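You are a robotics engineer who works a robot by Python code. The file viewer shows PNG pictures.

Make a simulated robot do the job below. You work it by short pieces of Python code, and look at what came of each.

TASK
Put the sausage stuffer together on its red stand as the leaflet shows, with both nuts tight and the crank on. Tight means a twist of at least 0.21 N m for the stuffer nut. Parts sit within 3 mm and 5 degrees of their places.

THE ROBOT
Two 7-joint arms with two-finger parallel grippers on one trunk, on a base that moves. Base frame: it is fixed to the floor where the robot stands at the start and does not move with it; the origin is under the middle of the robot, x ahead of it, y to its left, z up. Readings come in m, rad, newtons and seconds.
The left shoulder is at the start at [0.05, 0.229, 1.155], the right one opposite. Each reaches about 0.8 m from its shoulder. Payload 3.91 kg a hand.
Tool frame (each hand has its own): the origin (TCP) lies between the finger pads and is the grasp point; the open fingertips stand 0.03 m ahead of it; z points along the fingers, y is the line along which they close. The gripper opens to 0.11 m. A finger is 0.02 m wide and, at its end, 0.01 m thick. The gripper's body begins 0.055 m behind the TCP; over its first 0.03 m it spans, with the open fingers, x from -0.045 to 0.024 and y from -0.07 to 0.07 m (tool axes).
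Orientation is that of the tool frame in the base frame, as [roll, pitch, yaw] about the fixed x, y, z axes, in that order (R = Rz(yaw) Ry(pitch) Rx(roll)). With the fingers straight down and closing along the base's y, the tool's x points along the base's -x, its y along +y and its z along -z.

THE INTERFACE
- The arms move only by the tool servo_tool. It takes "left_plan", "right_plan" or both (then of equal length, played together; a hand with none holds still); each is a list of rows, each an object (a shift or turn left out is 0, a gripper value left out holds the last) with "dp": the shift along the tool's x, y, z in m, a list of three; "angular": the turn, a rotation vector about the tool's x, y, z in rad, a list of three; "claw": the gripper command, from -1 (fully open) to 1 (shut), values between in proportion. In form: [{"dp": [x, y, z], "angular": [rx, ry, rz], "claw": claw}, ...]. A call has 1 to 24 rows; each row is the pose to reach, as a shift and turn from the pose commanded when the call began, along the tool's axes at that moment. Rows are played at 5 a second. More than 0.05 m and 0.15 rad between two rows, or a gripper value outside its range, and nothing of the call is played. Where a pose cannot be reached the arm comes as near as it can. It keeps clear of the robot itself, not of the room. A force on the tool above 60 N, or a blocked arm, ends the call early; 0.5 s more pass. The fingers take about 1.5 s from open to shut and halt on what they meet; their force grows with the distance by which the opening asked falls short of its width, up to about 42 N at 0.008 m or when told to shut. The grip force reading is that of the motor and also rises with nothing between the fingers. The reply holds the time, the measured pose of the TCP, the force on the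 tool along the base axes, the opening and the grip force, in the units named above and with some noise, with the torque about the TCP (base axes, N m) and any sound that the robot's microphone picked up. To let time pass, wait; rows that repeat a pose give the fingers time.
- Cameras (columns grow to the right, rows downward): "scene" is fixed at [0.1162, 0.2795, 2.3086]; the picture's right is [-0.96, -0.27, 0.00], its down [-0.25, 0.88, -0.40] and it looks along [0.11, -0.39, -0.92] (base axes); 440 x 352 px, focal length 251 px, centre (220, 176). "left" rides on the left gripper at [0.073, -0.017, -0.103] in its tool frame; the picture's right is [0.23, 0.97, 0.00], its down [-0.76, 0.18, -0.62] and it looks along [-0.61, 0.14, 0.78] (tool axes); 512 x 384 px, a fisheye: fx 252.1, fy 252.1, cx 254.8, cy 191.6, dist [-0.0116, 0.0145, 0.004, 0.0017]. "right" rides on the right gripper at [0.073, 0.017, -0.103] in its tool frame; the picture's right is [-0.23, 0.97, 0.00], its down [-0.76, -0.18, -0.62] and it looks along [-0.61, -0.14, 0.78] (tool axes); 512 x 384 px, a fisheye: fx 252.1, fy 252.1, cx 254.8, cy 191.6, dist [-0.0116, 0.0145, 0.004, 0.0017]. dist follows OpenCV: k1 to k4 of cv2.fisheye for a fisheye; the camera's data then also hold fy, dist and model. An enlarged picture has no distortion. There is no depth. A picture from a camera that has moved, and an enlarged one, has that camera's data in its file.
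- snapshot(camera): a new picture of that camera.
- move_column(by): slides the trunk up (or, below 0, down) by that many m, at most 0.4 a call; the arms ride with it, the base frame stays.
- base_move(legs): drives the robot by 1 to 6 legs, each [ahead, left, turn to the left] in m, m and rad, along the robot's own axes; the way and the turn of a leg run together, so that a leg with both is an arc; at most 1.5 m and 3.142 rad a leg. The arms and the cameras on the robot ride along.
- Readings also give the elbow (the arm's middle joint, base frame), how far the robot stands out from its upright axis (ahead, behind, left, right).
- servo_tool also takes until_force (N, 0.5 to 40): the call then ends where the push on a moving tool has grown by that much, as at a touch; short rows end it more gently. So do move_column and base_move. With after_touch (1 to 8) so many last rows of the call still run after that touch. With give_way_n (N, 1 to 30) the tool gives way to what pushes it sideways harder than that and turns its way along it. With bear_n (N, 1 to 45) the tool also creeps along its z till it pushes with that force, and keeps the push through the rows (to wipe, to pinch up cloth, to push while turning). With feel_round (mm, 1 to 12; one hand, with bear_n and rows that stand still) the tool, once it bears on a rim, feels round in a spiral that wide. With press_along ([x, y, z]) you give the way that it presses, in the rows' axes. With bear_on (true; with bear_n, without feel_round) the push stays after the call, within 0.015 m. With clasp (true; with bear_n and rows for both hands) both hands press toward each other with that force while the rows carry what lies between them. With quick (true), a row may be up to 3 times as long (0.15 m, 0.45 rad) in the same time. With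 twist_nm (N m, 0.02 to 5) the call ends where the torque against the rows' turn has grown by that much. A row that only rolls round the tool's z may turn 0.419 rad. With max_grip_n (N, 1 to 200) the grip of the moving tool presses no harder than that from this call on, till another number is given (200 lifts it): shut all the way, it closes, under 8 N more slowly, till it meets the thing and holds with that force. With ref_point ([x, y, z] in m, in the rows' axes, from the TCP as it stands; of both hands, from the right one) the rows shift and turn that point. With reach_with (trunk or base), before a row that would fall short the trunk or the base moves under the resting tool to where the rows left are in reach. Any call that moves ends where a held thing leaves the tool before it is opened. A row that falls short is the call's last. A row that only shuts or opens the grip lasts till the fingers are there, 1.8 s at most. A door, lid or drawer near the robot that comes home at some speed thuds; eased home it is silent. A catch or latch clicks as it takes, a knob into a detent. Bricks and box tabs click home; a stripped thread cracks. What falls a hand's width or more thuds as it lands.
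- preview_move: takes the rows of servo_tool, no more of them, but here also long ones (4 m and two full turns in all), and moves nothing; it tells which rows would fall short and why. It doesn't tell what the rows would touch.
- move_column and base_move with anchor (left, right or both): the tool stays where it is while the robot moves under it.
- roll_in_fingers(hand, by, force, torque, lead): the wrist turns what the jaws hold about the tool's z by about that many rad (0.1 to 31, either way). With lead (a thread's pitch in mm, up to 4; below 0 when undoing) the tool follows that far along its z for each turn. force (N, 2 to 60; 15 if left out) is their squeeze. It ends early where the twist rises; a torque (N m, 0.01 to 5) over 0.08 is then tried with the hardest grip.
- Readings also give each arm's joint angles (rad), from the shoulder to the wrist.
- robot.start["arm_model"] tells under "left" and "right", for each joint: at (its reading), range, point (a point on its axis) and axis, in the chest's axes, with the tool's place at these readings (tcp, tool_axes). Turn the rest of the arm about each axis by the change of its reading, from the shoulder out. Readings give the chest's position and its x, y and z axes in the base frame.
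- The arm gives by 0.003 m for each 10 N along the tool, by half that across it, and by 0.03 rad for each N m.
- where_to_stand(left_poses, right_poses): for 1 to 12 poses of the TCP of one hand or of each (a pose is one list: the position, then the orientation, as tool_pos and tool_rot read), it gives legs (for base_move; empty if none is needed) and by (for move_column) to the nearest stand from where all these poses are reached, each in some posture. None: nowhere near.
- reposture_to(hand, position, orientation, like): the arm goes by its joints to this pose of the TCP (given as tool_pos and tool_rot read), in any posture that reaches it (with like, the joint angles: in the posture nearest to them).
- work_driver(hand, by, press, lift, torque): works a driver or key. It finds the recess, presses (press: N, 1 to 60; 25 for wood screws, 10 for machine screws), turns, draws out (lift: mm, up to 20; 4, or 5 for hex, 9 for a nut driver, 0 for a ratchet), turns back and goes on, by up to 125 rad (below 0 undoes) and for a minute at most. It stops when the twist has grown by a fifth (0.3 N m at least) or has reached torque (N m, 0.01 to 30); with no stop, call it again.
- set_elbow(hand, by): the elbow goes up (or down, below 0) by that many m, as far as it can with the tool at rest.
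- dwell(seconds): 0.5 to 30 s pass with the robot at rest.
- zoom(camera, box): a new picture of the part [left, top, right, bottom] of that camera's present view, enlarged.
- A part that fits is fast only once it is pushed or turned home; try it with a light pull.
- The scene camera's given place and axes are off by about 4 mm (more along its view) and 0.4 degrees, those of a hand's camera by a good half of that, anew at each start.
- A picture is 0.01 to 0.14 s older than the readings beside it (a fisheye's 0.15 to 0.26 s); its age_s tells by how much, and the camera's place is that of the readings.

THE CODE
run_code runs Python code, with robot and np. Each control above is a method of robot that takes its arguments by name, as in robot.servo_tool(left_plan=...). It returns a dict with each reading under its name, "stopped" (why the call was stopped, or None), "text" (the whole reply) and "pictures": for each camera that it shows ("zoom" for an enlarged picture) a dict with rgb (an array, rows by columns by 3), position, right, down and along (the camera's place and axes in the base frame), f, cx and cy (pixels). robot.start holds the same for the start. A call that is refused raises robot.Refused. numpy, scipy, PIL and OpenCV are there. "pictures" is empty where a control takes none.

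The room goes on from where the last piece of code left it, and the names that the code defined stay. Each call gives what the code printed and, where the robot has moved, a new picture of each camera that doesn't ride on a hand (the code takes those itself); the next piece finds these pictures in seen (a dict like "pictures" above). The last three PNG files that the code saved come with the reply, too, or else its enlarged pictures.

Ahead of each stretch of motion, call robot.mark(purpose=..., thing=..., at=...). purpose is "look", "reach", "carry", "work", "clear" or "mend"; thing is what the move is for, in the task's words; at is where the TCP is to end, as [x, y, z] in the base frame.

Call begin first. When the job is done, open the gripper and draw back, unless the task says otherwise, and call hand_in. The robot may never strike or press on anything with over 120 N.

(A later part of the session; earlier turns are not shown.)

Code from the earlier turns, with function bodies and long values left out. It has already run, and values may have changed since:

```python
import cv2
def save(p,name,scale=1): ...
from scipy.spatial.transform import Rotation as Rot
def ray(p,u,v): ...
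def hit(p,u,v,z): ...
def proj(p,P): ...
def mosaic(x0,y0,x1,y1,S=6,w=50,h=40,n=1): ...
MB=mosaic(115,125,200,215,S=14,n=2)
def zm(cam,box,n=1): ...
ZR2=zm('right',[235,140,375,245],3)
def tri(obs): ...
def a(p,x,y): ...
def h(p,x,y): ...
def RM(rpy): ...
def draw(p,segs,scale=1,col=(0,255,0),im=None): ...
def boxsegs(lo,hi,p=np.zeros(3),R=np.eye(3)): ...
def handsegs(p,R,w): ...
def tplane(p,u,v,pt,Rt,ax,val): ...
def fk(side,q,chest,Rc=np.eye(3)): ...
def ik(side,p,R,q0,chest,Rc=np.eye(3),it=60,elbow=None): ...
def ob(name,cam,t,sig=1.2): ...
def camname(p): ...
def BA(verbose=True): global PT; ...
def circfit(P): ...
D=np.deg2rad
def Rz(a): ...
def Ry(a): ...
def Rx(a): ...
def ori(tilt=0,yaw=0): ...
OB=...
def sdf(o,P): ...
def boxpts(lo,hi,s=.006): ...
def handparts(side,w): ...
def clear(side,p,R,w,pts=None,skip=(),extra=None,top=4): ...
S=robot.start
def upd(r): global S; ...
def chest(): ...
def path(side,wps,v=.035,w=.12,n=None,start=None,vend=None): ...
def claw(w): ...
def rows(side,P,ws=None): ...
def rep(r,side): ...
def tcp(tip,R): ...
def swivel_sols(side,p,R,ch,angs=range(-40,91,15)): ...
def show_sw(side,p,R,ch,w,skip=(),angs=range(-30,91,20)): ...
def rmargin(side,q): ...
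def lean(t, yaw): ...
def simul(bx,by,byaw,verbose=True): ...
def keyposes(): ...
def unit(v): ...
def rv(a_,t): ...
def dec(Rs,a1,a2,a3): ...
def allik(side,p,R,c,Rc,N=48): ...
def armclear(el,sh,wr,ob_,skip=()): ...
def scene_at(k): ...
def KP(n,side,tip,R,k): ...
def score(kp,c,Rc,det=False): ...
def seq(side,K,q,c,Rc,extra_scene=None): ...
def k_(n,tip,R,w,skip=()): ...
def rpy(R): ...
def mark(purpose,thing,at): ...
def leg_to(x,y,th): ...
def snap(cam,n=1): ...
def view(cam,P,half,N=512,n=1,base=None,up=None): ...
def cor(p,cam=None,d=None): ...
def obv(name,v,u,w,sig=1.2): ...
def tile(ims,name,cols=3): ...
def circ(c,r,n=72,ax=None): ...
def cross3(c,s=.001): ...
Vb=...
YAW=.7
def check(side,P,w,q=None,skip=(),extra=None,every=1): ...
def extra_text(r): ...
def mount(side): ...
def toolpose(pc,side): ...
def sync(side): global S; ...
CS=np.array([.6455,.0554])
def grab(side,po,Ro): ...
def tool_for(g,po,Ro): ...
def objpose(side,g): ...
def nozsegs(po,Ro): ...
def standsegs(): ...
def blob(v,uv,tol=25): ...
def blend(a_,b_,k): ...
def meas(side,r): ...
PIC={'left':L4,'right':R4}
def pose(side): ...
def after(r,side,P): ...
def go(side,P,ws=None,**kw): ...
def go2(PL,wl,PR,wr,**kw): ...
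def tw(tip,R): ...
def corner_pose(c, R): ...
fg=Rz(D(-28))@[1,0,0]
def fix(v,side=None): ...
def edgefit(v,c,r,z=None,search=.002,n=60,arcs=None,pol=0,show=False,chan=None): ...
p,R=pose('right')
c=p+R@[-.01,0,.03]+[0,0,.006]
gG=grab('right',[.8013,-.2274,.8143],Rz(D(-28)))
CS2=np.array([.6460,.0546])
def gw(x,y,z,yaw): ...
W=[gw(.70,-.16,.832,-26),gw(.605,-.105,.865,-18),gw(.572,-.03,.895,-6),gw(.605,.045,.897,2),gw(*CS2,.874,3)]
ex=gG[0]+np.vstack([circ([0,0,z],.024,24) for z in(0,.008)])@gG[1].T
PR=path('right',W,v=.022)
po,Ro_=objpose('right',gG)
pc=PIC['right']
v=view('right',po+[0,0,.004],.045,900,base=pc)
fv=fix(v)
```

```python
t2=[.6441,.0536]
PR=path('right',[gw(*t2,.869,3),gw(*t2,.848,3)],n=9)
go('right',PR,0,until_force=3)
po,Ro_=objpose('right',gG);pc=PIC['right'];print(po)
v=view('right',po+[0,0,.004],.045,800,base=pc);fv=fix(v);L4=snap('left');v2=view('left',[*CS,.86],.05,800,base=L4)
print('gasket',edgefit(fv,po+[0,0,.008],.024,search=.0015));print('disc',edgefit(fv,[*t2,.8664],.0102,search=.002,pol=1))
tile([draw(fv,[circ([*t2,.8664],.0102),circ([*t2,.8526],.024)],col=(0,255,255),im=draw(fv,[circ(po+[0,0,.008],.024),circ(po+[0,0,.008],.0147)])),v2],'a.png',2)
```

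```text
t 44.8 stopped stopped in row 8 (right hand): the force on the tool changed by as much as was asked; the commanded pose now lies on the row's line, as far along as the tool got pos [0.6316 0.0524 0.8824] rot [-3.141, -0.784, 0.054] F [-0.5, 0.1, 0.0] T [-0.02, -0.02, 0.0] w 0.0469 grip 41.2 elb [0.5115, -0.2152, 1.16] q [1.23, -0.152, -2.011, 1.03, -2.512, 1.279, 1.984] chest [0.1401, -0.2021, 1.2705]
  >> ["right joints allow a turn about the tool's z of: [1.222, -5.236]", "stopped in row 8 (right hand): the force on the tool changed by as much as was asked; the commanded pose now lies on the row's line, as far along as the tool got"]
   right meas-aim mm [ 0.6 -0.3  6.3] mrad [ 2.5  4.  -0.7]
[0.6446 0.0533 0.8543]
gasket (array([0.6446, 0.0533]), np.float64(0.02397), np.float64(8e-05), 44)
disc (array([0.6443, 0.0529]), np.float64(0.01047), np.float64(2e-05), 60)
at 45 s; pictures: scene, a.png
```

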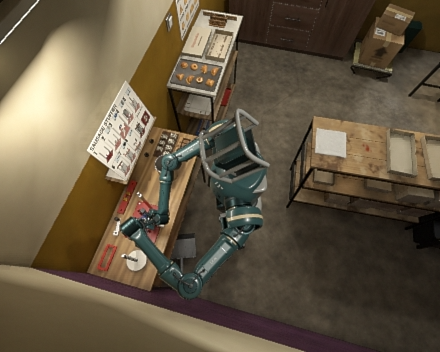

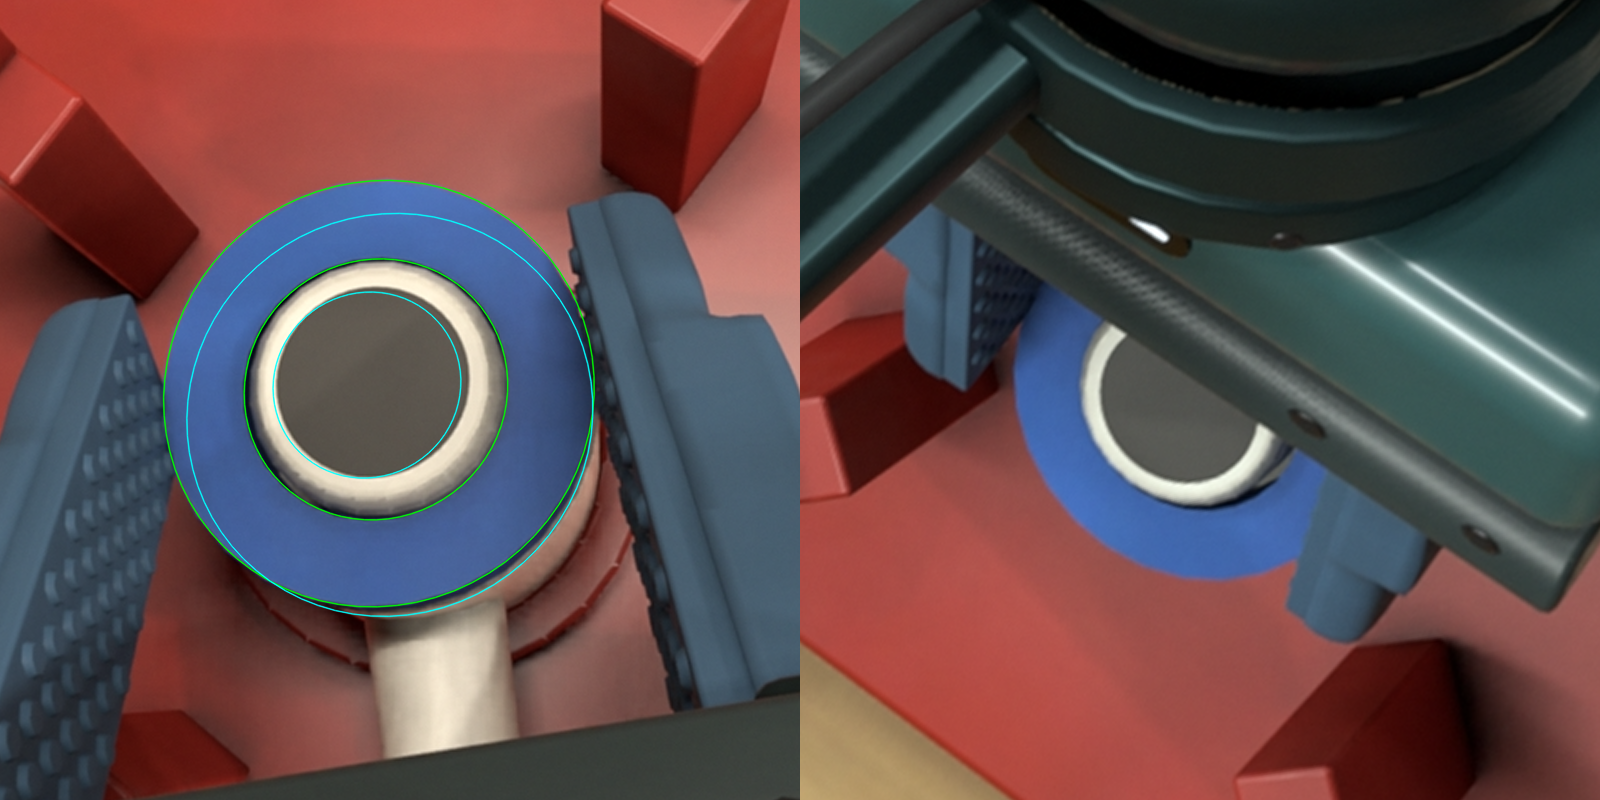

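```python
cR,cL=cor(Vb[2]),cor(Vb[5])
for z in(.948,.951,.954):
    print(z,'R out',edgefit(cR,[.625,-.289,z],.0595,search=.004,pol=-1),'R in',edgefit(cR,[.625,-.289,z],.057,search=.004,pol=1),'L',edgefit(cL,[.625,-.289,z],.0595,search=.004,pol=-1),'S',edgefit(cor(MB,'scene'),[.625,-.289,z],.0595,search=.004,pol=-1))
print('hole',edgefit(cR,[.625,-.289,.803],.015,search=.004,pol=1))
print(tri([(cL,1478-1024,748-512),(cor(MB,'scene'),762,838),a(cor(ZR2,'right'),512,1055)]),tri([(cL,1400-1024,822-512),(cor(MB,'scene'),727,765),a(cor(ZR2,'right'),556,1180)]))
```

```text
0.948 R out (array([ 0.6243, -0.2897]), np.float64(0.06073), np.float64(6e-05), 47) R in (array([ 0.6241, -0.2899]), np.float64(0.05843), np.float64(6e-05), 50) L (array([ 0.6256, -0.2905]), np.float64(0.06061), np.float64(9e-05), 49) S (array([ 0.6258, -0.2906]), np.float64(0.06032), np.float64(9e-05), 55)
0.951 R out (array([ 0.6243, -0.2891]), np.float64(0.06017), np.float64(5e-05), 46) R in (array([ 0.6242, -0.2892]), np.float64(0.05789), np.float64(5e-05), 48) L (array([ 0.6234, -0.2891]), np.float64(0.06021), np.float64(0.00012), 49) S (array([ 0.6247, -0.2893]), np.float64(0.06017), np.float64(8e-05), 50)
0.954 R out (array([ 0.6244, -0.2884]), np.float64(0.05959), np.float64(5e-05), 46) R in (array([ 0.6243, -0.2885]), np.float64(0.05734), np.float64(6e-05), 47) L (array([ 0.6215, -0.2876]), np.float64(0.05972), np.float64(0.00016), 48) S (array([ 0.6235, -0.2881]), np.float64(0.06006), np.float64(8e-05), 54)
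hole (array([ 0.6244, -0.2893]), np.float64(0.01495), np.float64(6e-05), 59)
(array([ 0.5803, -0.1987,  0.8478]), array([2.1, 1.8, 0.3])) (array([ 0.5805, -0.1997,  0.9307]), array([1.7, 0.9, 0.9]))
at 45 s; pictures: none, as the robot has not moved
```

```python
CY=np.array([.6243,-.2892]);HY=116.0;PHI=150
OB['gask']=('c',CS,.024,.8,.862);OB['handle']=('c',[.587,-.213],.021,.835,.938)
Rc_=ori(0,PHI-90);tipC=np.array([*(CY+.059*np.array([np.cos(D(PHI)),np.sin(D(PHI))])),.906])
p,R=pose('right')
P1=[(p,R)]+path('right',[(p+[-.008,0,.03],R),(p+[-.04,-.008,.065],ori(38,6))],n=5)
W=[tw([.55,-.04,.975],ori(22,25)),tw([.56,-.19,.995],ori(5,52)),tw(tipC+[0,0,.062],Rc_)]
P2=path('right',W,v=.035,w=.11,start=P1[-1]);print(len(P2))
check('right',P1+P2,[.058]*6+list(np.linspace(.058,.03,len(P2))))
```

```text
13
0 [0.631 0.053 0.883] e0 m0.25 j2 elb [ 0.51 -0.22  1.16] [(4, 'finger', 'gask'), (4, 'finger', 'noz'), (8, 'finger', 'supb2')]
1 [0.63  0.053 0.892] e0 m0.26 j2 elb [ 0.52 -0.22  1.17] [(4, 'finger', 'gask'), (12, 'finger', 'noz'), (14, 'finger', 'spig')]
2 [0.624 0.053 0.912] e0 m0.28 j2 elb [ 0.52 -0.22  1.18] [(22, 'finger', 'gask'), (23, 'finger', 'spig'), (25, 'finger', 'supb2')]
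3 [0.612 0.051 0.93 ] e0 m0.32 j2 elb [ 0.53 -0.23  1.19] [(29, 'finger', 'supb2'), (31, 'finger', 'supb3'), (37, 'finger', 'postR')]
4 [0.598 0.047 0.943] e0 m0.35 j2 elb [ 0.54 -0.24  1.2 ] [(35, 'finger', 'supb3'), (36, 'finger', 'supb2'), (40, 'finger', 'postR')]
5 [0.591 0.045 0.948] e0 m0.36 j2 elb [ 0.54 -0.24  1.2 ] [(39, 'finger', 'supb3'), (40, 'finger', 'supb2'), (42, 'finger', 'postR')]
6 [0.584 0.037 0.955] e0 m0.40 j2 elb [ 0.55 -0.25  1.21] [(40, 'finger', 'postR'), (45, 'finger', 'studR'), (46, 'finger', 'supb3')]
7 [0.567 0.019 0.97 ] e0 m0.48 j2 elb [ 0.56 -0.27  1.22] [(43, 'finger', 'postR'), (48, 'finger', 'studR'), (58, 'cam', 'studR')]
8 [ 0.552 -0.003  0.985] e0 m0.57 j2 elb [ 0.57 -0.3   1.23] [(53, 'finger', 'postR'), (58, 'finger', 'studR'), (61, 'cam', 'studR')]
9 [ 0.542 -0.027  0.997] e0 m0.60 j6 elb [ 0.58 -0.32  1.24] [(64, 'cam', 'studR'), (64, 'finger', 'postR'), (69, 'finger', 'studR')]
10 [ 0.54  -0.051  1.005] e0 m0.58 j4 elb [ 0.59 -0.35  1.25] [(64, 'cam', 'studR'), (73, 'finger', 'postR'), (79, 'finger', 'studR')]
11 [ 0.541 -0.078  1.011] e0 m0.52 j4 elb [ 0.59 -0.38  1.26] [(67, 'cam', 'studR'), (84, 'finger', 'postR'), (85, 'stalk', 'studR')]
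12 [ 0.545 -0.106  1.017] e0 m0.46 j4 elb [ 0.59 -0.41  1.26] [(73, 'cam', 'studR'), (79, 'finger', 'handle'), (91, 'stalk', 'studR')]
13 [ 0.549 -0.135  1.021] e0 m0.43 j4 elb [ 0.58 -0.44  1.27] [(63, 'finger', 'handle'), (82, 'cam', 'studR'), (90, 'finger', 'cyl')]
14 [ 0.554 -0.165  1.024] e0 m0.40 j4 elb [ 0.58 -0.47  1.28] [(56, 'finger', 'handle'), (68, 'finger', 'cyl'), (94, 'cam', 'studR')]
15 [ 0.559 -0.194  1.025] e0 m0.39 j4 elb [ 0.57 -0.5   1.28] [(50, 'finger', 'cyl'), (56, 'finger', 'handle'), (107, 'cam', 'studR')]
16 [ 0.565 -0.225  1.016] e0 m0.38 j4 elb [ 0.56 -0.52  1.28] [(35, 'finger', 'cyl'), (48, 'finger', 'handle'), (107, 'cam', 'leaf')]
17 [ 0.571 -0.25   1.003] e0 m0.39 j4 elb [ 0.55 -0.54  1.27] [(22, 'finger', 'cyl'), (37, 'finger', 'handle'), (102, 'cam', 'leaf')]
18 [ 0.573 -0.26   0.998] e0 m0.39 j4 elb [ 0.55 -0.55  1.27] [(17, 'finger', 'cyl'), (34, 'finger', 'handle'), (100, 'cam', 'leaf')]
at 45 s; pictures: none, as the robot has not moved
```

```python
mark('clear','blue gasket',P1[-1][0])
go('right',P1,.058)
pc=PIC['right'];v0=view('right',[*CS,.86],.05,700,base=pc)
P2=path('right',W,v=.035,w=.11)
mark('reach','cylinder',tcp(tipC,Rc_))
go('right',P2,list(np.linspace(.056,.03,len(P2))))
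p,R=pose('right');pc=PIC['right'];v=view('right',[*CY,.95],.10,700,base=pc);fv=fix(v)
print(edgefit(fv,[*CY,.9507],.0602,search=.004,pol=-1))
tile([v0,draw(fv,[circ([*CY,.9507],.06)]+handsegs(p,R,S['right_width'])[:24])],'a.png',2);save(pc,'b.png',2)
```

```text
t 46.6 stopped None pos [0.5908 0.0467 0.9477] rot [-3.14, -0.665, 0.097] F [-0.1, -0.7, 0.6] T [0.02, 0.0, -0.02] w 0.0579 grip 0.0 elb [0.543, -0.2416, 1.2033] q [1.363, -0.042, -1.894, 1.363, -2.377, 1.424, 1.95] chest [0.1402, -0.2021, 1.2705]
  >> ["right joints allow a turn about the tool's z of: [1.396, -5.236]"]
   right meas-aim mm [-0.3  1.2 -0.5] mrad [ 2.9 -2.  -6.3]
t 49.9 stopped None pos [ 0.575  -0.2592  0.9978] rot [-3.141, 0.0, 1.051] F [0.2, 0.1, 0.2] T [0.03, 0.0, -0.02] w 0.0299 grip 0.0 elb [0.5449, -0.5472, 1.2689] q [1.59, 1.009, -1.89, 2.119, -1.723, 1.307, 0.492] chest [0.1412, -0.2, 1.2727]
  >> ["right joints allow a turn about the tool's z of: [2.443, -3.491]"]
   right meas-aim mm [ 1.6 -0.4  0.2] mrad [0.3 1.3 4.4]
(array([ 0.6246, -0.2911]), np.float64(0.06042), np.float64(0.00021), 51)
at 50 s; pictures: scene, a.png, b.png
```

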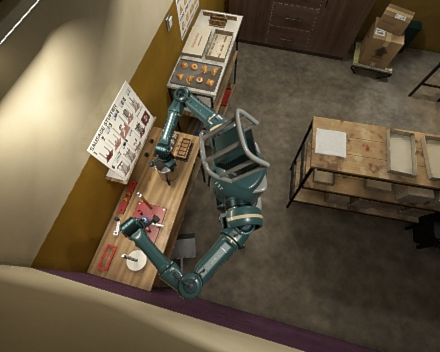

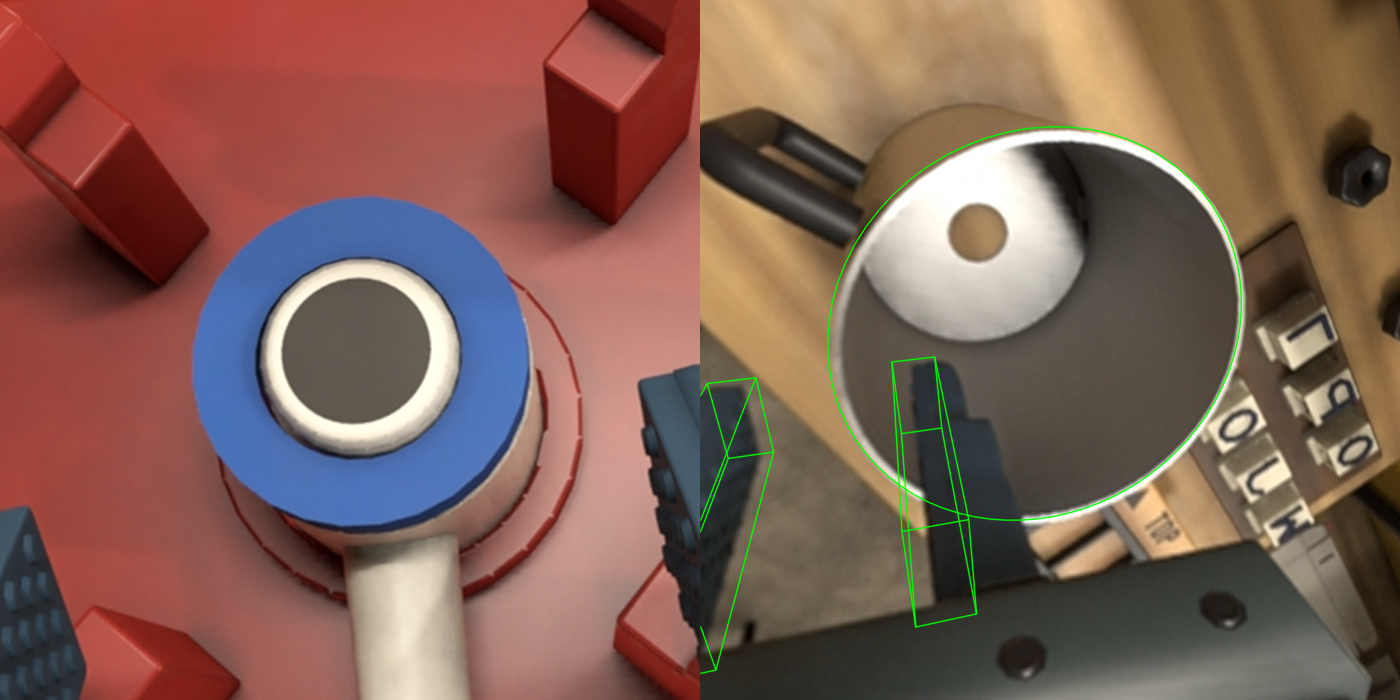

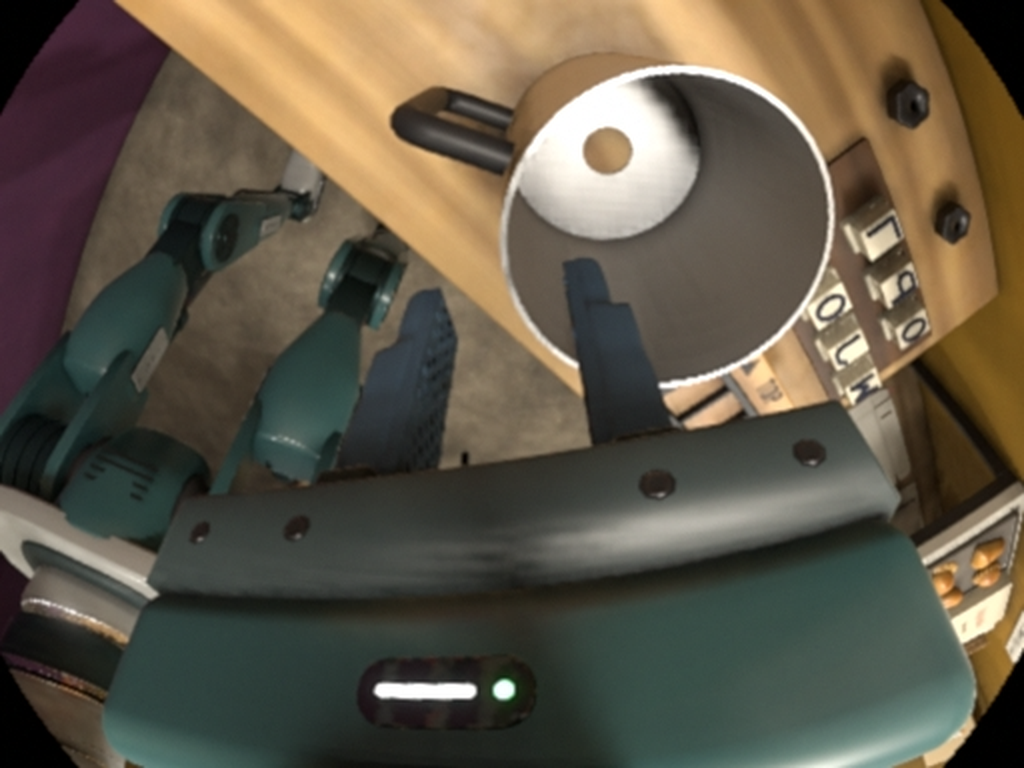

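```python
tipC[2]=.908
PR=path('right',[(tcp(tipC,Rc_),Rc_)],n=5);PR+=[PR[-1]]*2
go('right',PR,[.026,.022,.018,.016,.016,.016,0])
p,R=pose('right')
mark('carry','cylinder',[.597,.022,.997])
PR=path('right',[(p+[0,0,.02],R)],n=4);PR+=[PR[-1]]*3
go('right',PR,0)
p,R=pose('right');pc=PIC['right'];v=view('right',[*CY,.96],.11,900,base=pc);fv=fix(v)
print(edgefit(fv,[*CY,.9707],.0602,search=.004,pol=-1))
L4=snap('left');v2=view('left',[*CY,.89],.13,900,base=L4)
tile([draw(fv,[circ([*CY,.9707],.06),circ([*CY,.823],.015),circ([*CY,.823],.058)]+handsegs(p,R,S['right_width'])[:24]),draw(cor(v2),[circ([*CY,.9707],.06),circ([*CY,.82],.06)])],'a.png',2)
```

```text
t 51.9 stopped None pos [ 0.5754 -0.2598  0.9387] rot [3.141, 0.005, 1.042] F [2.0, -1.4, 0.0] T [0.06, 0.1, 0.05] w 0.0035 grip 42.4 elb [0.5489, -0.5365, 1.2439] q [1.459, 0.96, -1.936, 2.037, -1.845, 1.203, 0.515] chest [0.1414, -0.2002, 1.2727]
  >> ["right joints allow a turn about the tool's z of: [2.443, -3.491]"]
   right meas-aim mm [2.2 0.3 0.3] mrad [-5.4  2.4 -4.7]
t 53.4 stopped None pos [ 0.5737 -0.2581  0.957 ] rot [-3.138, 0.003, 1.049] F [-0.2, -0.3, -11.6] T [0.23, 0.53, -0.03] w 0.0035 grip 42.4 elb [0.5512, -0.5406, 1.2557] q [1.532, 0.974, -1.946, 2.077, -1.792, 1.229, 0.513] chest [0.1417, -0.2009, 1.2678]
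  >> ["right joints allow a turn about the tool's z of: [2.443, -3.491]"]
   right meas-aim mm [ 0.2  1.7 -0.2] mrad [0.7 3.9 2.2]
(array([ 0.6246, -0.2889]), np.float64(0.05992), np.float64(0.00016), 39)
at 53 s; pictures: scene, a.png
```

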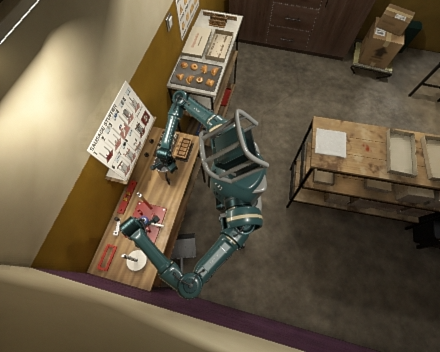

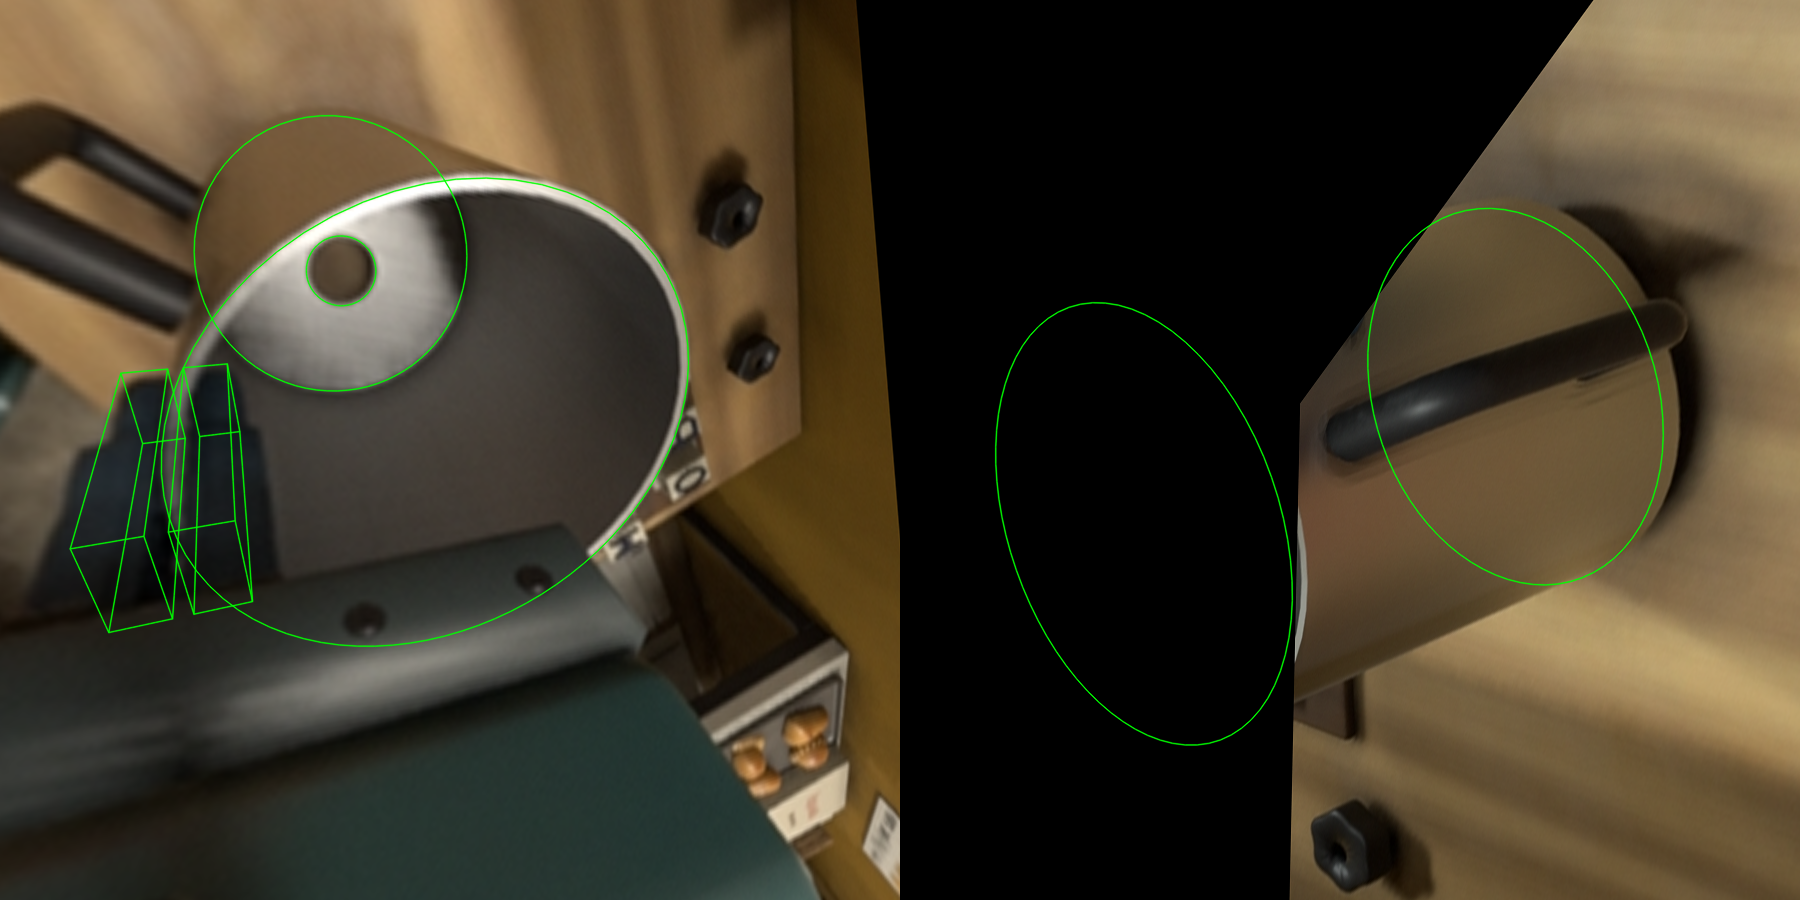

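```python
vh=view('right',[*CY,.823],.03,600,base=pc);fh=fix(vh);print('hole',edgefit(fh,[*CY,.8225],.015,search=.004,pol=1))
vk=view('right',[.587,-.213,.91],.07,700,base=pc);fk_=fix(vk)
def handlesegs(po,Ro): return [[po+Ro@np.array(x) for x in([.06,0,.1305],[.10,0,.1305],[.10,0,.044],[.06,0,.044])]]
gC=grab('right',[.6245,-.289,.8195],Rz(D(HY)))
tile([draw(fk_,handlesegs(*objpose('right',gC)))],'a.png',1)
del OB['cyl'],OB['handle']
OB['lhand']=('c',[.49,.17],.04,1.16,1.245);OB['lbody']=('c',[.49,.17],.062,1.245,1.4)
cylpts=np.vstack([circ([0,0,z],.06,36) for z in(0,.03,.06,.1,.15)]+[circ([0,0,0],r_,18) for r_ in(.02,.04)]+[np.linspace([.107,0,.04],[.107,0,.135],5)])
ex=gC[0]+cylpts@gC[1].T
def cw(x,y,z,yaw): return tool_for(gC,[x,y,z],Rz(D(yaw)))
HT=180+YAW;CS2=np.array([.6453,.0545])
W=[cw(.59,-.24,.865,125),cw(.535,-.14,.892,148),cw(.525,-.03,.90,168),cw(.575,.045,.90,179),cw(*CS2,.892,HT)]
PR=path('right',W,v=.024,w=.1,n=22);print(len(PR))
check('right',PR,.004,extra=ex,every=1)
```

```text
hole (array([ 0.6247, -0.2888]), np.float64(0.01512), np.float64(5e-05), 58)
22
0 [ 0.57  -0.255  0.964] e0 m0.42 j4 elb [ 0.55 -0.54  1.26] [(26, 'load', 'stampH'), (26, 'load', 'stamps'), (26, 'load', 'table')]
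1 [ 0.56  -0.245  0.978] e0 m0.38 j4 elb [ 0.56 -0.53  1.26] [(38, 'load', 'stampH'), (39, 'load', 'stamps'), (40, 'load', 'table')]
2 [ 0.549 -0.234  0.991] e0 m0.36 j4 elb [ 0.56 -0.52  1.27] [(52, 'load', 'stampH'), (53, 'load', 'table'), (56, 'load', 'stamps')]
3 [ 0.538 -0.221  1.002] e0 m0.33 j4 elb [ 0.57 -0.51  1.27] [(63, 'load', 'table'), (67, 'load', 'stampH'), (75, 'load', 'stamps')]
4 [ 0.525 -0.207  1.01 ] e0 m0.32 j4 elb [ 0.57 -0.49  1.27] [(71, 'load', 'table'), (85, 'load', 'stampH'), (97, 'load', 'stamps')]
5 [ 0.51  -0.193  1.016] e0 m0.30 j4 elb [ 0.58 -0.48  1.28] [(78, 'load', 'table'), (102, 'elbow', 'leaf'), (104, 'load', 'stampH')]
6 [ 0.495 -0.177  1.022] e0 m0.30 j4 elb [ 0.58 -0.46  1.28] [(84, 'load', 'table'), (97, 'elbow', 'leaf'), (98, 'load', 'plate')]
7 [ 0.483 -0.16   1.027] e0 m0.31 j4 elb [ 0.59 -0.43  1.28] [(88, 'load', 'table'), (89, 'load', 'plate'), (93, 'elbow', 'leaf')]
8 [ 0.477 -0.143  1.03 ] e0 m0.34 j4 elb [ 0.59 -0.41  1.28] [(84, 'load', 'plate'), (85, 'load', 'postR'), (91, 'elbow', 'leaf')]
9 [ 0.474 -0.124  1.033] e0 m0.39 j4 elb [ 0.59 -0.39  1.28] [(72, 'load', 'postR'), (75, 'load', 'supb3'), (77, 'load', 'studR')]
10 [ 0.472 -0.102  1.035] e0 m0.46 j4 elb [ 0.59 -0.37  1.28] [(55, 'load', 'supb3'), (60, 'load', 'postR'), (66, 'load', 'studR')]
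11 [ 0.471 -0.081  1.037] e0 m0.53 j4 elb [ 0.59 -0.35  1.28] [(39, 'load', 'supb3'), (53, 'load', 'postR'), (56, 'load', 'sup3')]
12 [ 0.47  -0.06   1.038] e0 m0.60 j4 elb [ 0.58 -0.33  1.28] [(28, 'load', 'supb3'), (47, 'load', 'sup3'), (52, 'load', 'postR')]
13 [ 0.472 -0.042  1.039] e0 m0.61 j6 elb [ 0.58 -0.32  1.28] [(23, 'load', 'supb3'), (42, 'load', 'sup3'), (52, 'load', 'postR')]
14 [ 0.482 -0.022  1.039] e0 m0.59 j2 elb [ 0.58 -0.3   1.28] [(21, 'load', 'supb3'), (38, 'load', 'sup3'), (49, 'load', 'postR')]
15 [ 0.497 -0.004  1.039] e0 m0.55 j2 elb [ 0.57 -0.29  1.28] [(21, 'load', 'supb3'), (33, 'load', 'supb2'), (35, 'cam', 'lhand')]
16 [0.515 0.01  1.039] e0 m0.52 j2 elb [ 0.57 -0.28  1.28] [(21, 'load', 'supb3'), (22, 'cam', 'lhand'), (22, 'load', 'supb2')]
17 [0.532 0.015 1.038] e0 m0.52 j2 elb [ 0.57 -0.28  1.27] [(18, 'cam', 'lhand'), (21, 'load', 'supb2'), (21, 'load', 'supb3')]
18 [0.551 0.018 1.037] e0 m0.51 j2 elb [ 0.57 -0.28  1.27] [(19, 'load', 'supb2'), (19, 'load', 'supb3'), (21, 'cam', 'lhand')]
19 [0.572 0.021 1.034] e0 m0.50 j2 elb [ 0.57 -0.28  1.27] [(17, 'load', 'supb2'), (17, 'load', 'supb3'), (23, 'load', 'postR')]
20 [0.59  0.022 1.032] e0 m0.50 j2 elb [ 0.57 -0.27  1.27] [(14, 'load', 'supb2'), (14, 'load', 'supb3'), (15, 'load', 'supb0')]
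21 [0.597 0.022 1.031] e0 m0.50 j2 elb [ 0.57 -0.27  1.27] [(13, 'load', 'supb0'), (13, 'load', 'supb1'), (13, 'load', 'supb2')]
at 53 s; pictures: a.png
```

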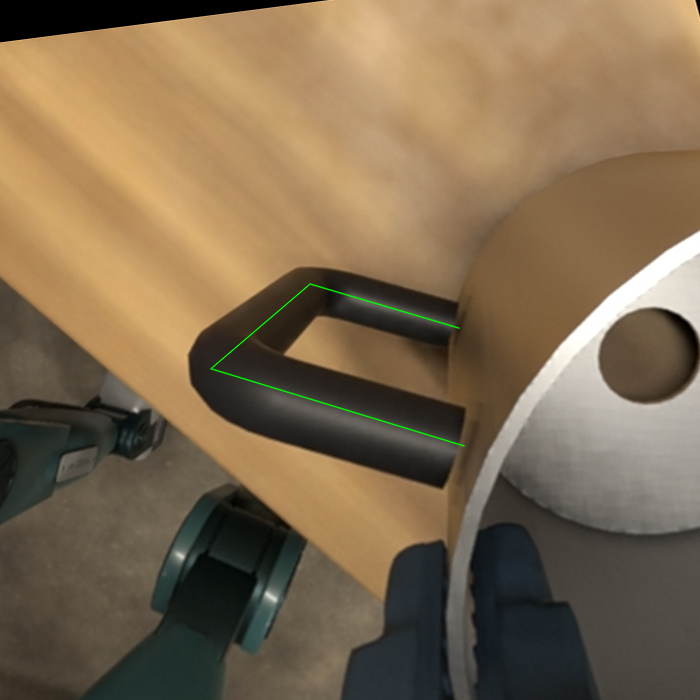

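```python
del OB['lhand'],OB['lbody']
gC=grab('right',[.6246,-.2888,.8195],Rz(D(HY)))
W=[cw(.59,-.24,.865,125),cw(.535,-.14,.892,148),cw(.525,-.03,.90,168),cw(.575,.045,.90,179),cw(*CS2,.890,HT)]
PR=path('right',W,v=.024,w=.1,n=23);PR+=[PR[-1]]
PL=path('left',[([.535,.21,1.18],ori(0,220))],n=10);PL+=[PL[-1]]*14
check('left',PL[:10],.04,every=5)
go2(PL,.04,PR,0)
po,Ro_=objpose('right',gC);print(po,Rot.from_matrix(Ro_).as_euler('xyz',degrees=True));pc=PIC['right']
vh=view('right',po,.035,700,base=pc);fh=fix(vh);print('hole',edgefit(fh,po+[0,0,.003],.015,search=.003,pol=1))
v=view('right',po+[0,0,.07],.12,700,base=pc);fv=fix(v);print('rim',edgefit(fv,po+[0,0,.151],.06,search=.004,pol=-1))
v2=view('left',[*CS,.90],.12,700,base=PIC['left'])
tile([draw(fh,[circ(po+[0,0,.003],.015)],im=draw(fh,[circ([*CS2,.8664],.0104)],col=(0,255,255))),draw(fv,[circ(po+[0,0,.151],.06)]+handlesegs(po,Ro_),im=draw(fv,standsegs(),col=(0,255,255)))],'a.png',2);save(v2,'b.png')
```

```text
0 [0.492 0.172 1.19 ] e0 m0.25 j6 elb [0.23 0.3  1.32] [(31, 'elbow', 'wallL'), (51, 'upper', 'wallL'), (59, 'fore', 'wallL')]
5 [0.518 0.195 1.184] e0 m0.26 j6 elb [0.24 0.3  1.32] [(37, 'elbow', 'wallL'), (57, 'upper', 'wallL'), (65, 'fore', 'wallL')]
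9 [0.535 0.21  1.18 ] e0 m0.27 j6 elb [0.25 0.29 1.32] [(42, 'elbow', 'wallL'), (62, 'upper', 'wallL'), (70, 'fore', 'wallL')]
t 59.1 stopped None pos [0.5342 0.2095 1.1776] rot [-3.139, -0.003, -2.442] F [0.0, -0.2, 0.3] T [0.0, 0.01, 0.06] w 0.0399 grip 0.0 elb [0.2479, 0.2932, 1.317] q [1.758, 0.681, -1.545, 1.436, -1.442, 1.728, -2.093] chest [0.1416, -0.2006, 1.2705]
t 59.1 stopped None pos [0.5956 0.0213 1.0282] rot [3.138, 0.002, 2.179] F [0.0, -0.1, -11.5] T [-0.39, 0.44, 0.04] w 0.0035 grip 41.4 elb [0.5684, -0.2748, 1.2635] q [1.562, 0.098, -1.735, 1.234, -1.529, 1.412, -0.63] chest [0.1416, -0.2006, 1.2705]
  >> ["left joints allow a turn about the tool's z of: [0.873, -5.061]", "right joints allow a turn about the tool's z of: [3.665, -2.269]"]
   left meas-aim mm [-0.3 -0.1 -1.3] mrad [-3.9  0.   1.5]
   right meas-aim mm [-0.9  0.4 -1.1] mrad [ 2.9 -3.4  3.7]
[0.6451 0.0548 0.8897] [  -0.0566    0.0686 -179.2266]
hole (array([0.645 , 0.0549]), np.float64(0.01507), np.float64(4e-05), 60)
rim (array([0.6449, 0.0548]), np.float64(0.0599), np.float64(0.00014), 38)
at 59 s; pictures: scene, a.png, b.png
```

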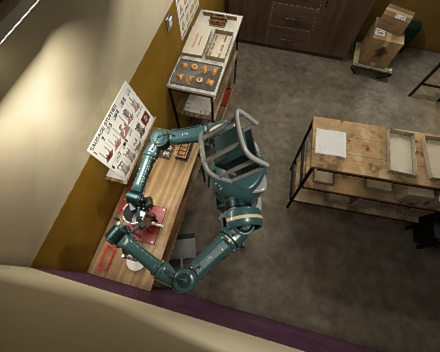

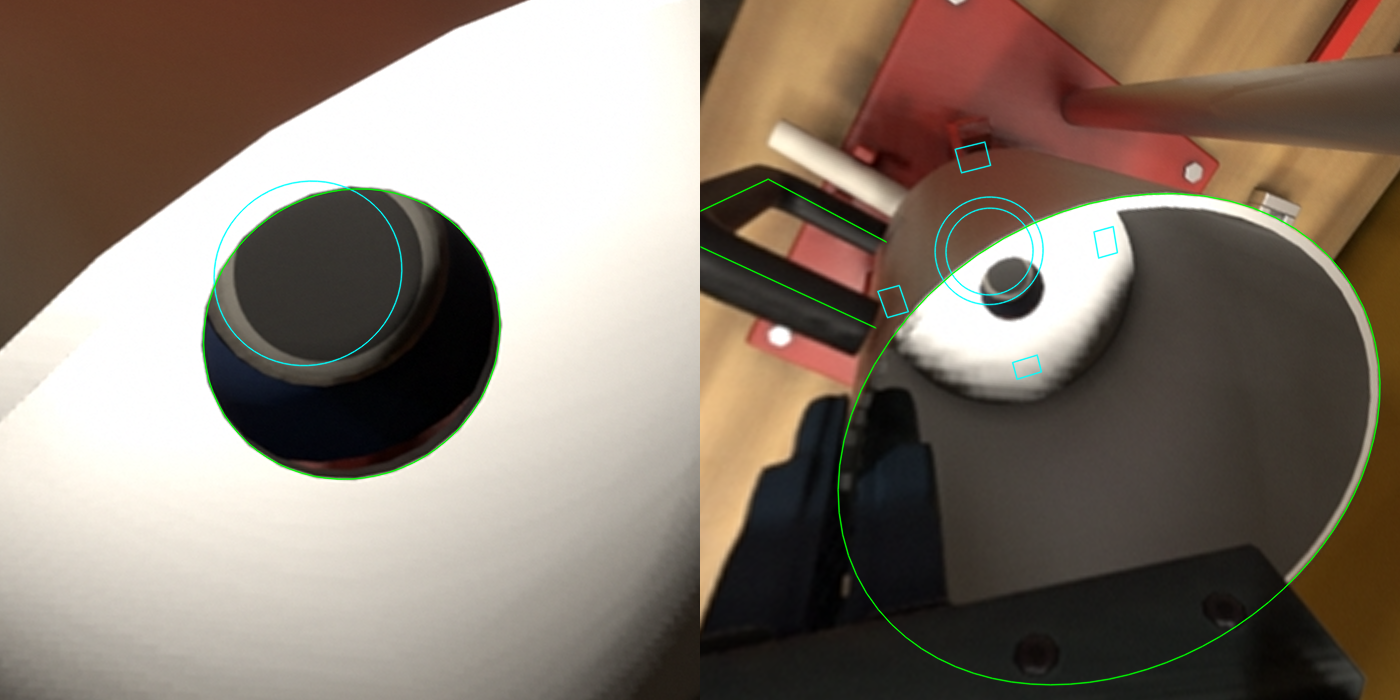

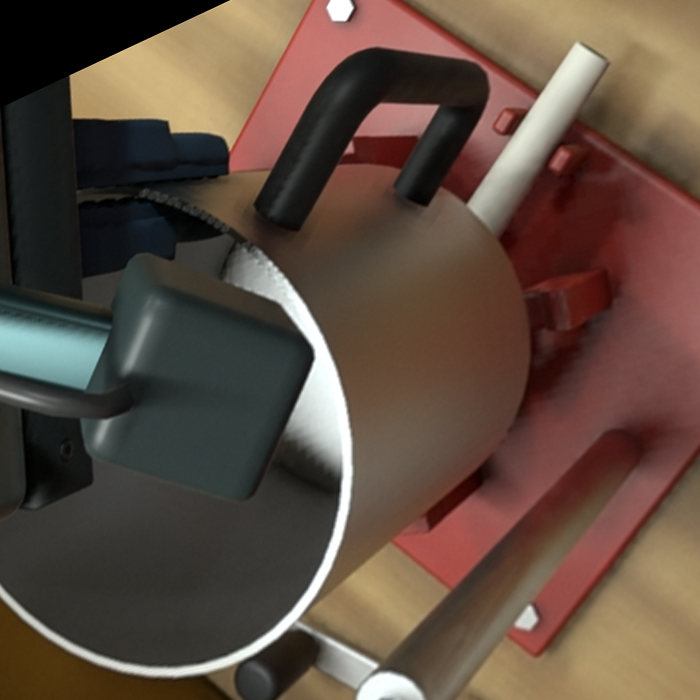

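```python
pts=[(234,262),(247,315),(285,350),(328,359),(375,343),(408,305),(421,255),(410,222),(392,197)]
print(circfit([hit(fh,*u,.8664) for u in pts]))
def bolt(v,P,s=.011):
    """centre of a bolt head's top face by matching a hexagon to the edges"""
    im=cv2.GaussianBlur(v['rgb'].astype(np.float32),(0,0),1.2);gx=cv2.Sobel(im,cv2.CV_32F,1,0);gy=cv2.Sobel(im,cv2.CV_32F,0,1);g=np.sqrt((gx**2+gy**2).sum(2));g=np.sqrt(g)
    best=None
    for a0 in(0,30):
      t=D(YAW+a0+np.arange(7)*60);H=np.c_[np.cos(t),np.sin(t),0*t];H=np.vstack([np.linspace(H[i],H[i+1],8,endpoint=False) for i in range(6)])
      for r_ in(.0057,.006):
        d=np.arange(-.004,.00401,.0002);DX,DY=np.meshgrid(d,d);X=P+np.stack([DX,DY,0*DX],-1).reshape(-1,1,3)+H*r_
        uv=proj(v,X.reshape(-1,3)).astype(np.float32).reshape(len(X),-1,2);sc=cv2.remap(g,uv[...,0].copy(),uv[...,1].copy(),cv2.INTER_LINEAR).mean(1);i=sc.argmax()
        if best is None or sc[i]>best[0]: best=(sc[i],np.array([DX.ravel()[i],DY.ravel()[i]])*1000,a0,r_)
    return best
for k in('FL','FR','BL'):
    b=view('right',PT[k],.015,300,base=pc);print(k,bolt(fix(b),PT[k]))
```

```text
(array([0.6468, 0.0562]), np.float64(0.010349798112883953), np.float64(9.231072757905739e-05))
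Traceback (most recent call last):
  File "code62", line 16, in <module>
    b=view('right',PT[k],.015,300,base=pc);print(k,bolt(fix(b),PT[k]))
  File "code28", line 13, in view
    z=zm(cam,[int(box[0]),int(box[1]),int(np.ceil(box[2])),int(np.ceil(box[3]))],n)
  File "code5", line 3, in zm
    ps=[robot.zoom(camera=cam,box=box)['pictures']['zoom'] for _ in range(n)]
        ~~~~~~~~~~^^^^^^^^^^^^^^^^^^^^
Refused: -11 is not a number from 0 to 384
at 59 s; pictures: none, as the robot has not moved
```

```python
t2=[.6466,.0560]
PR=path('right',[cw(*t2,.882,HT),cw(*t2,.853,HT)],n=12)
go('right',PR,0,until_force=13)
po,Ro_=objpose('right',gC);print(po,Rot.from_matrix(Ro_).as_euler('xyz',degrees=True));pc=PIC['right']
vh=view('right',po,.035,700,base=pc);fh=fix(vh);print('hole',edgefit(fh,po+[0,0,.003],.015,search=.003,pol=1))
v2=view('left',[*CS,.88],.10,700,base=snap('left'))
tile([draw(fh,[circ(po+[0,0,.003],.015)],im=draw(fh,[circ([*t2,.8664],.0104)],col=(0,255,255))),v2],'a.png',2)
```

```text
t 62.0 stopped stopped in row 12 (right hand): the force on the tool changed by as much as was asked; the commanded pose now lies on the row's line, as far along as the tool got pos [0.596  0.0211 1.0005] rot [3.136, 0.004, 2.179] F [0.2, 0.3, -6.9] T [-0.36, 0.33, 0.02] w 0.0035 grip 42.1 elb [0.5645, -0.2748, 1.2495] q [1.517, 0.089, -1.758, 1.208, -1.559, 1.372, -0.639] chest [0.1411, -0.2008, 1.2705]
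  >> ["right joints allow a turn about the tool's z of: [3.665, -2.269]", "stopped in row 12 (right hand): the force on the tool changed by as much as was asked; the commanded pose now lies on the row's line, as far along as the tool got"]
   right meas-aim mm [-1.1 -1.7  9.1] mrad [ 2.  -6.1  4.1]
[0.6462 0.0548 0.8625] [  -0.1115    0.3531 -179.0661]
hole (array([0.6462, 0.0548]), np.float64(0.0151), np.float64(4e-05), 60)
at 62 s; pictures: scene, a.png
```

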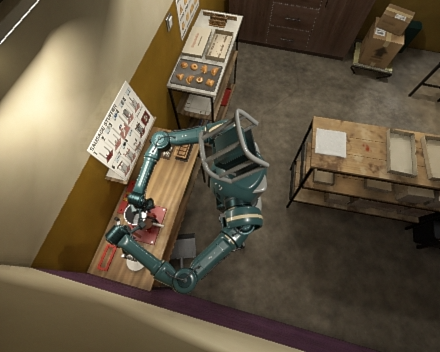

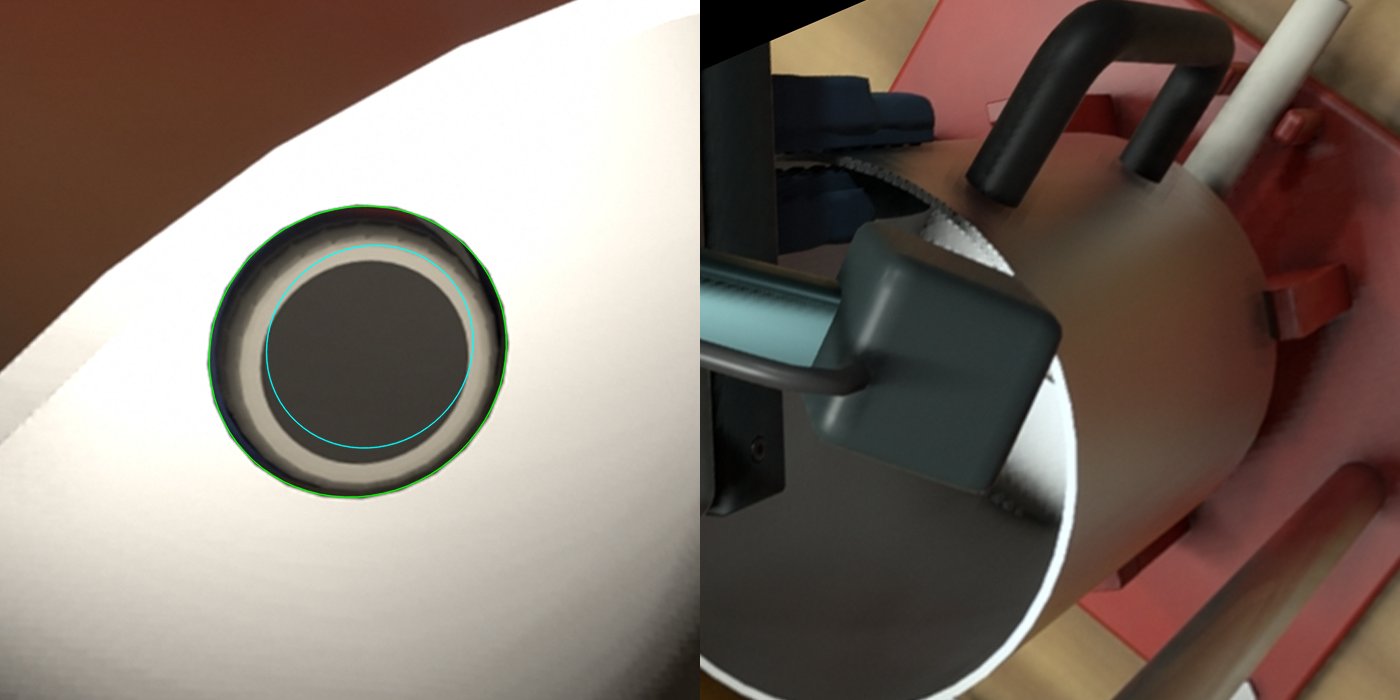

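```python
Lp=snap('left');vp=view('left',[.609,.273,1.03],.03,600,base=Lp);vq=view('left',[.609,.273,.83],.08,600,base=Lp);vr=view('scene',[.609,.273,1.03],.03,600)
tile([draw(fix(vp),[circ([.609,.273,1.0184],.008),circ([.609,.273,1.043],.008)]),draw(fix(vq),[circ([.609,.273,.8274],.056),circ([.609,.273,.80],.057)]),vr],'a.png',3);save(Lp,'b.png',2)
```

```text
at 62 s; pictures: a.png, b.png
```

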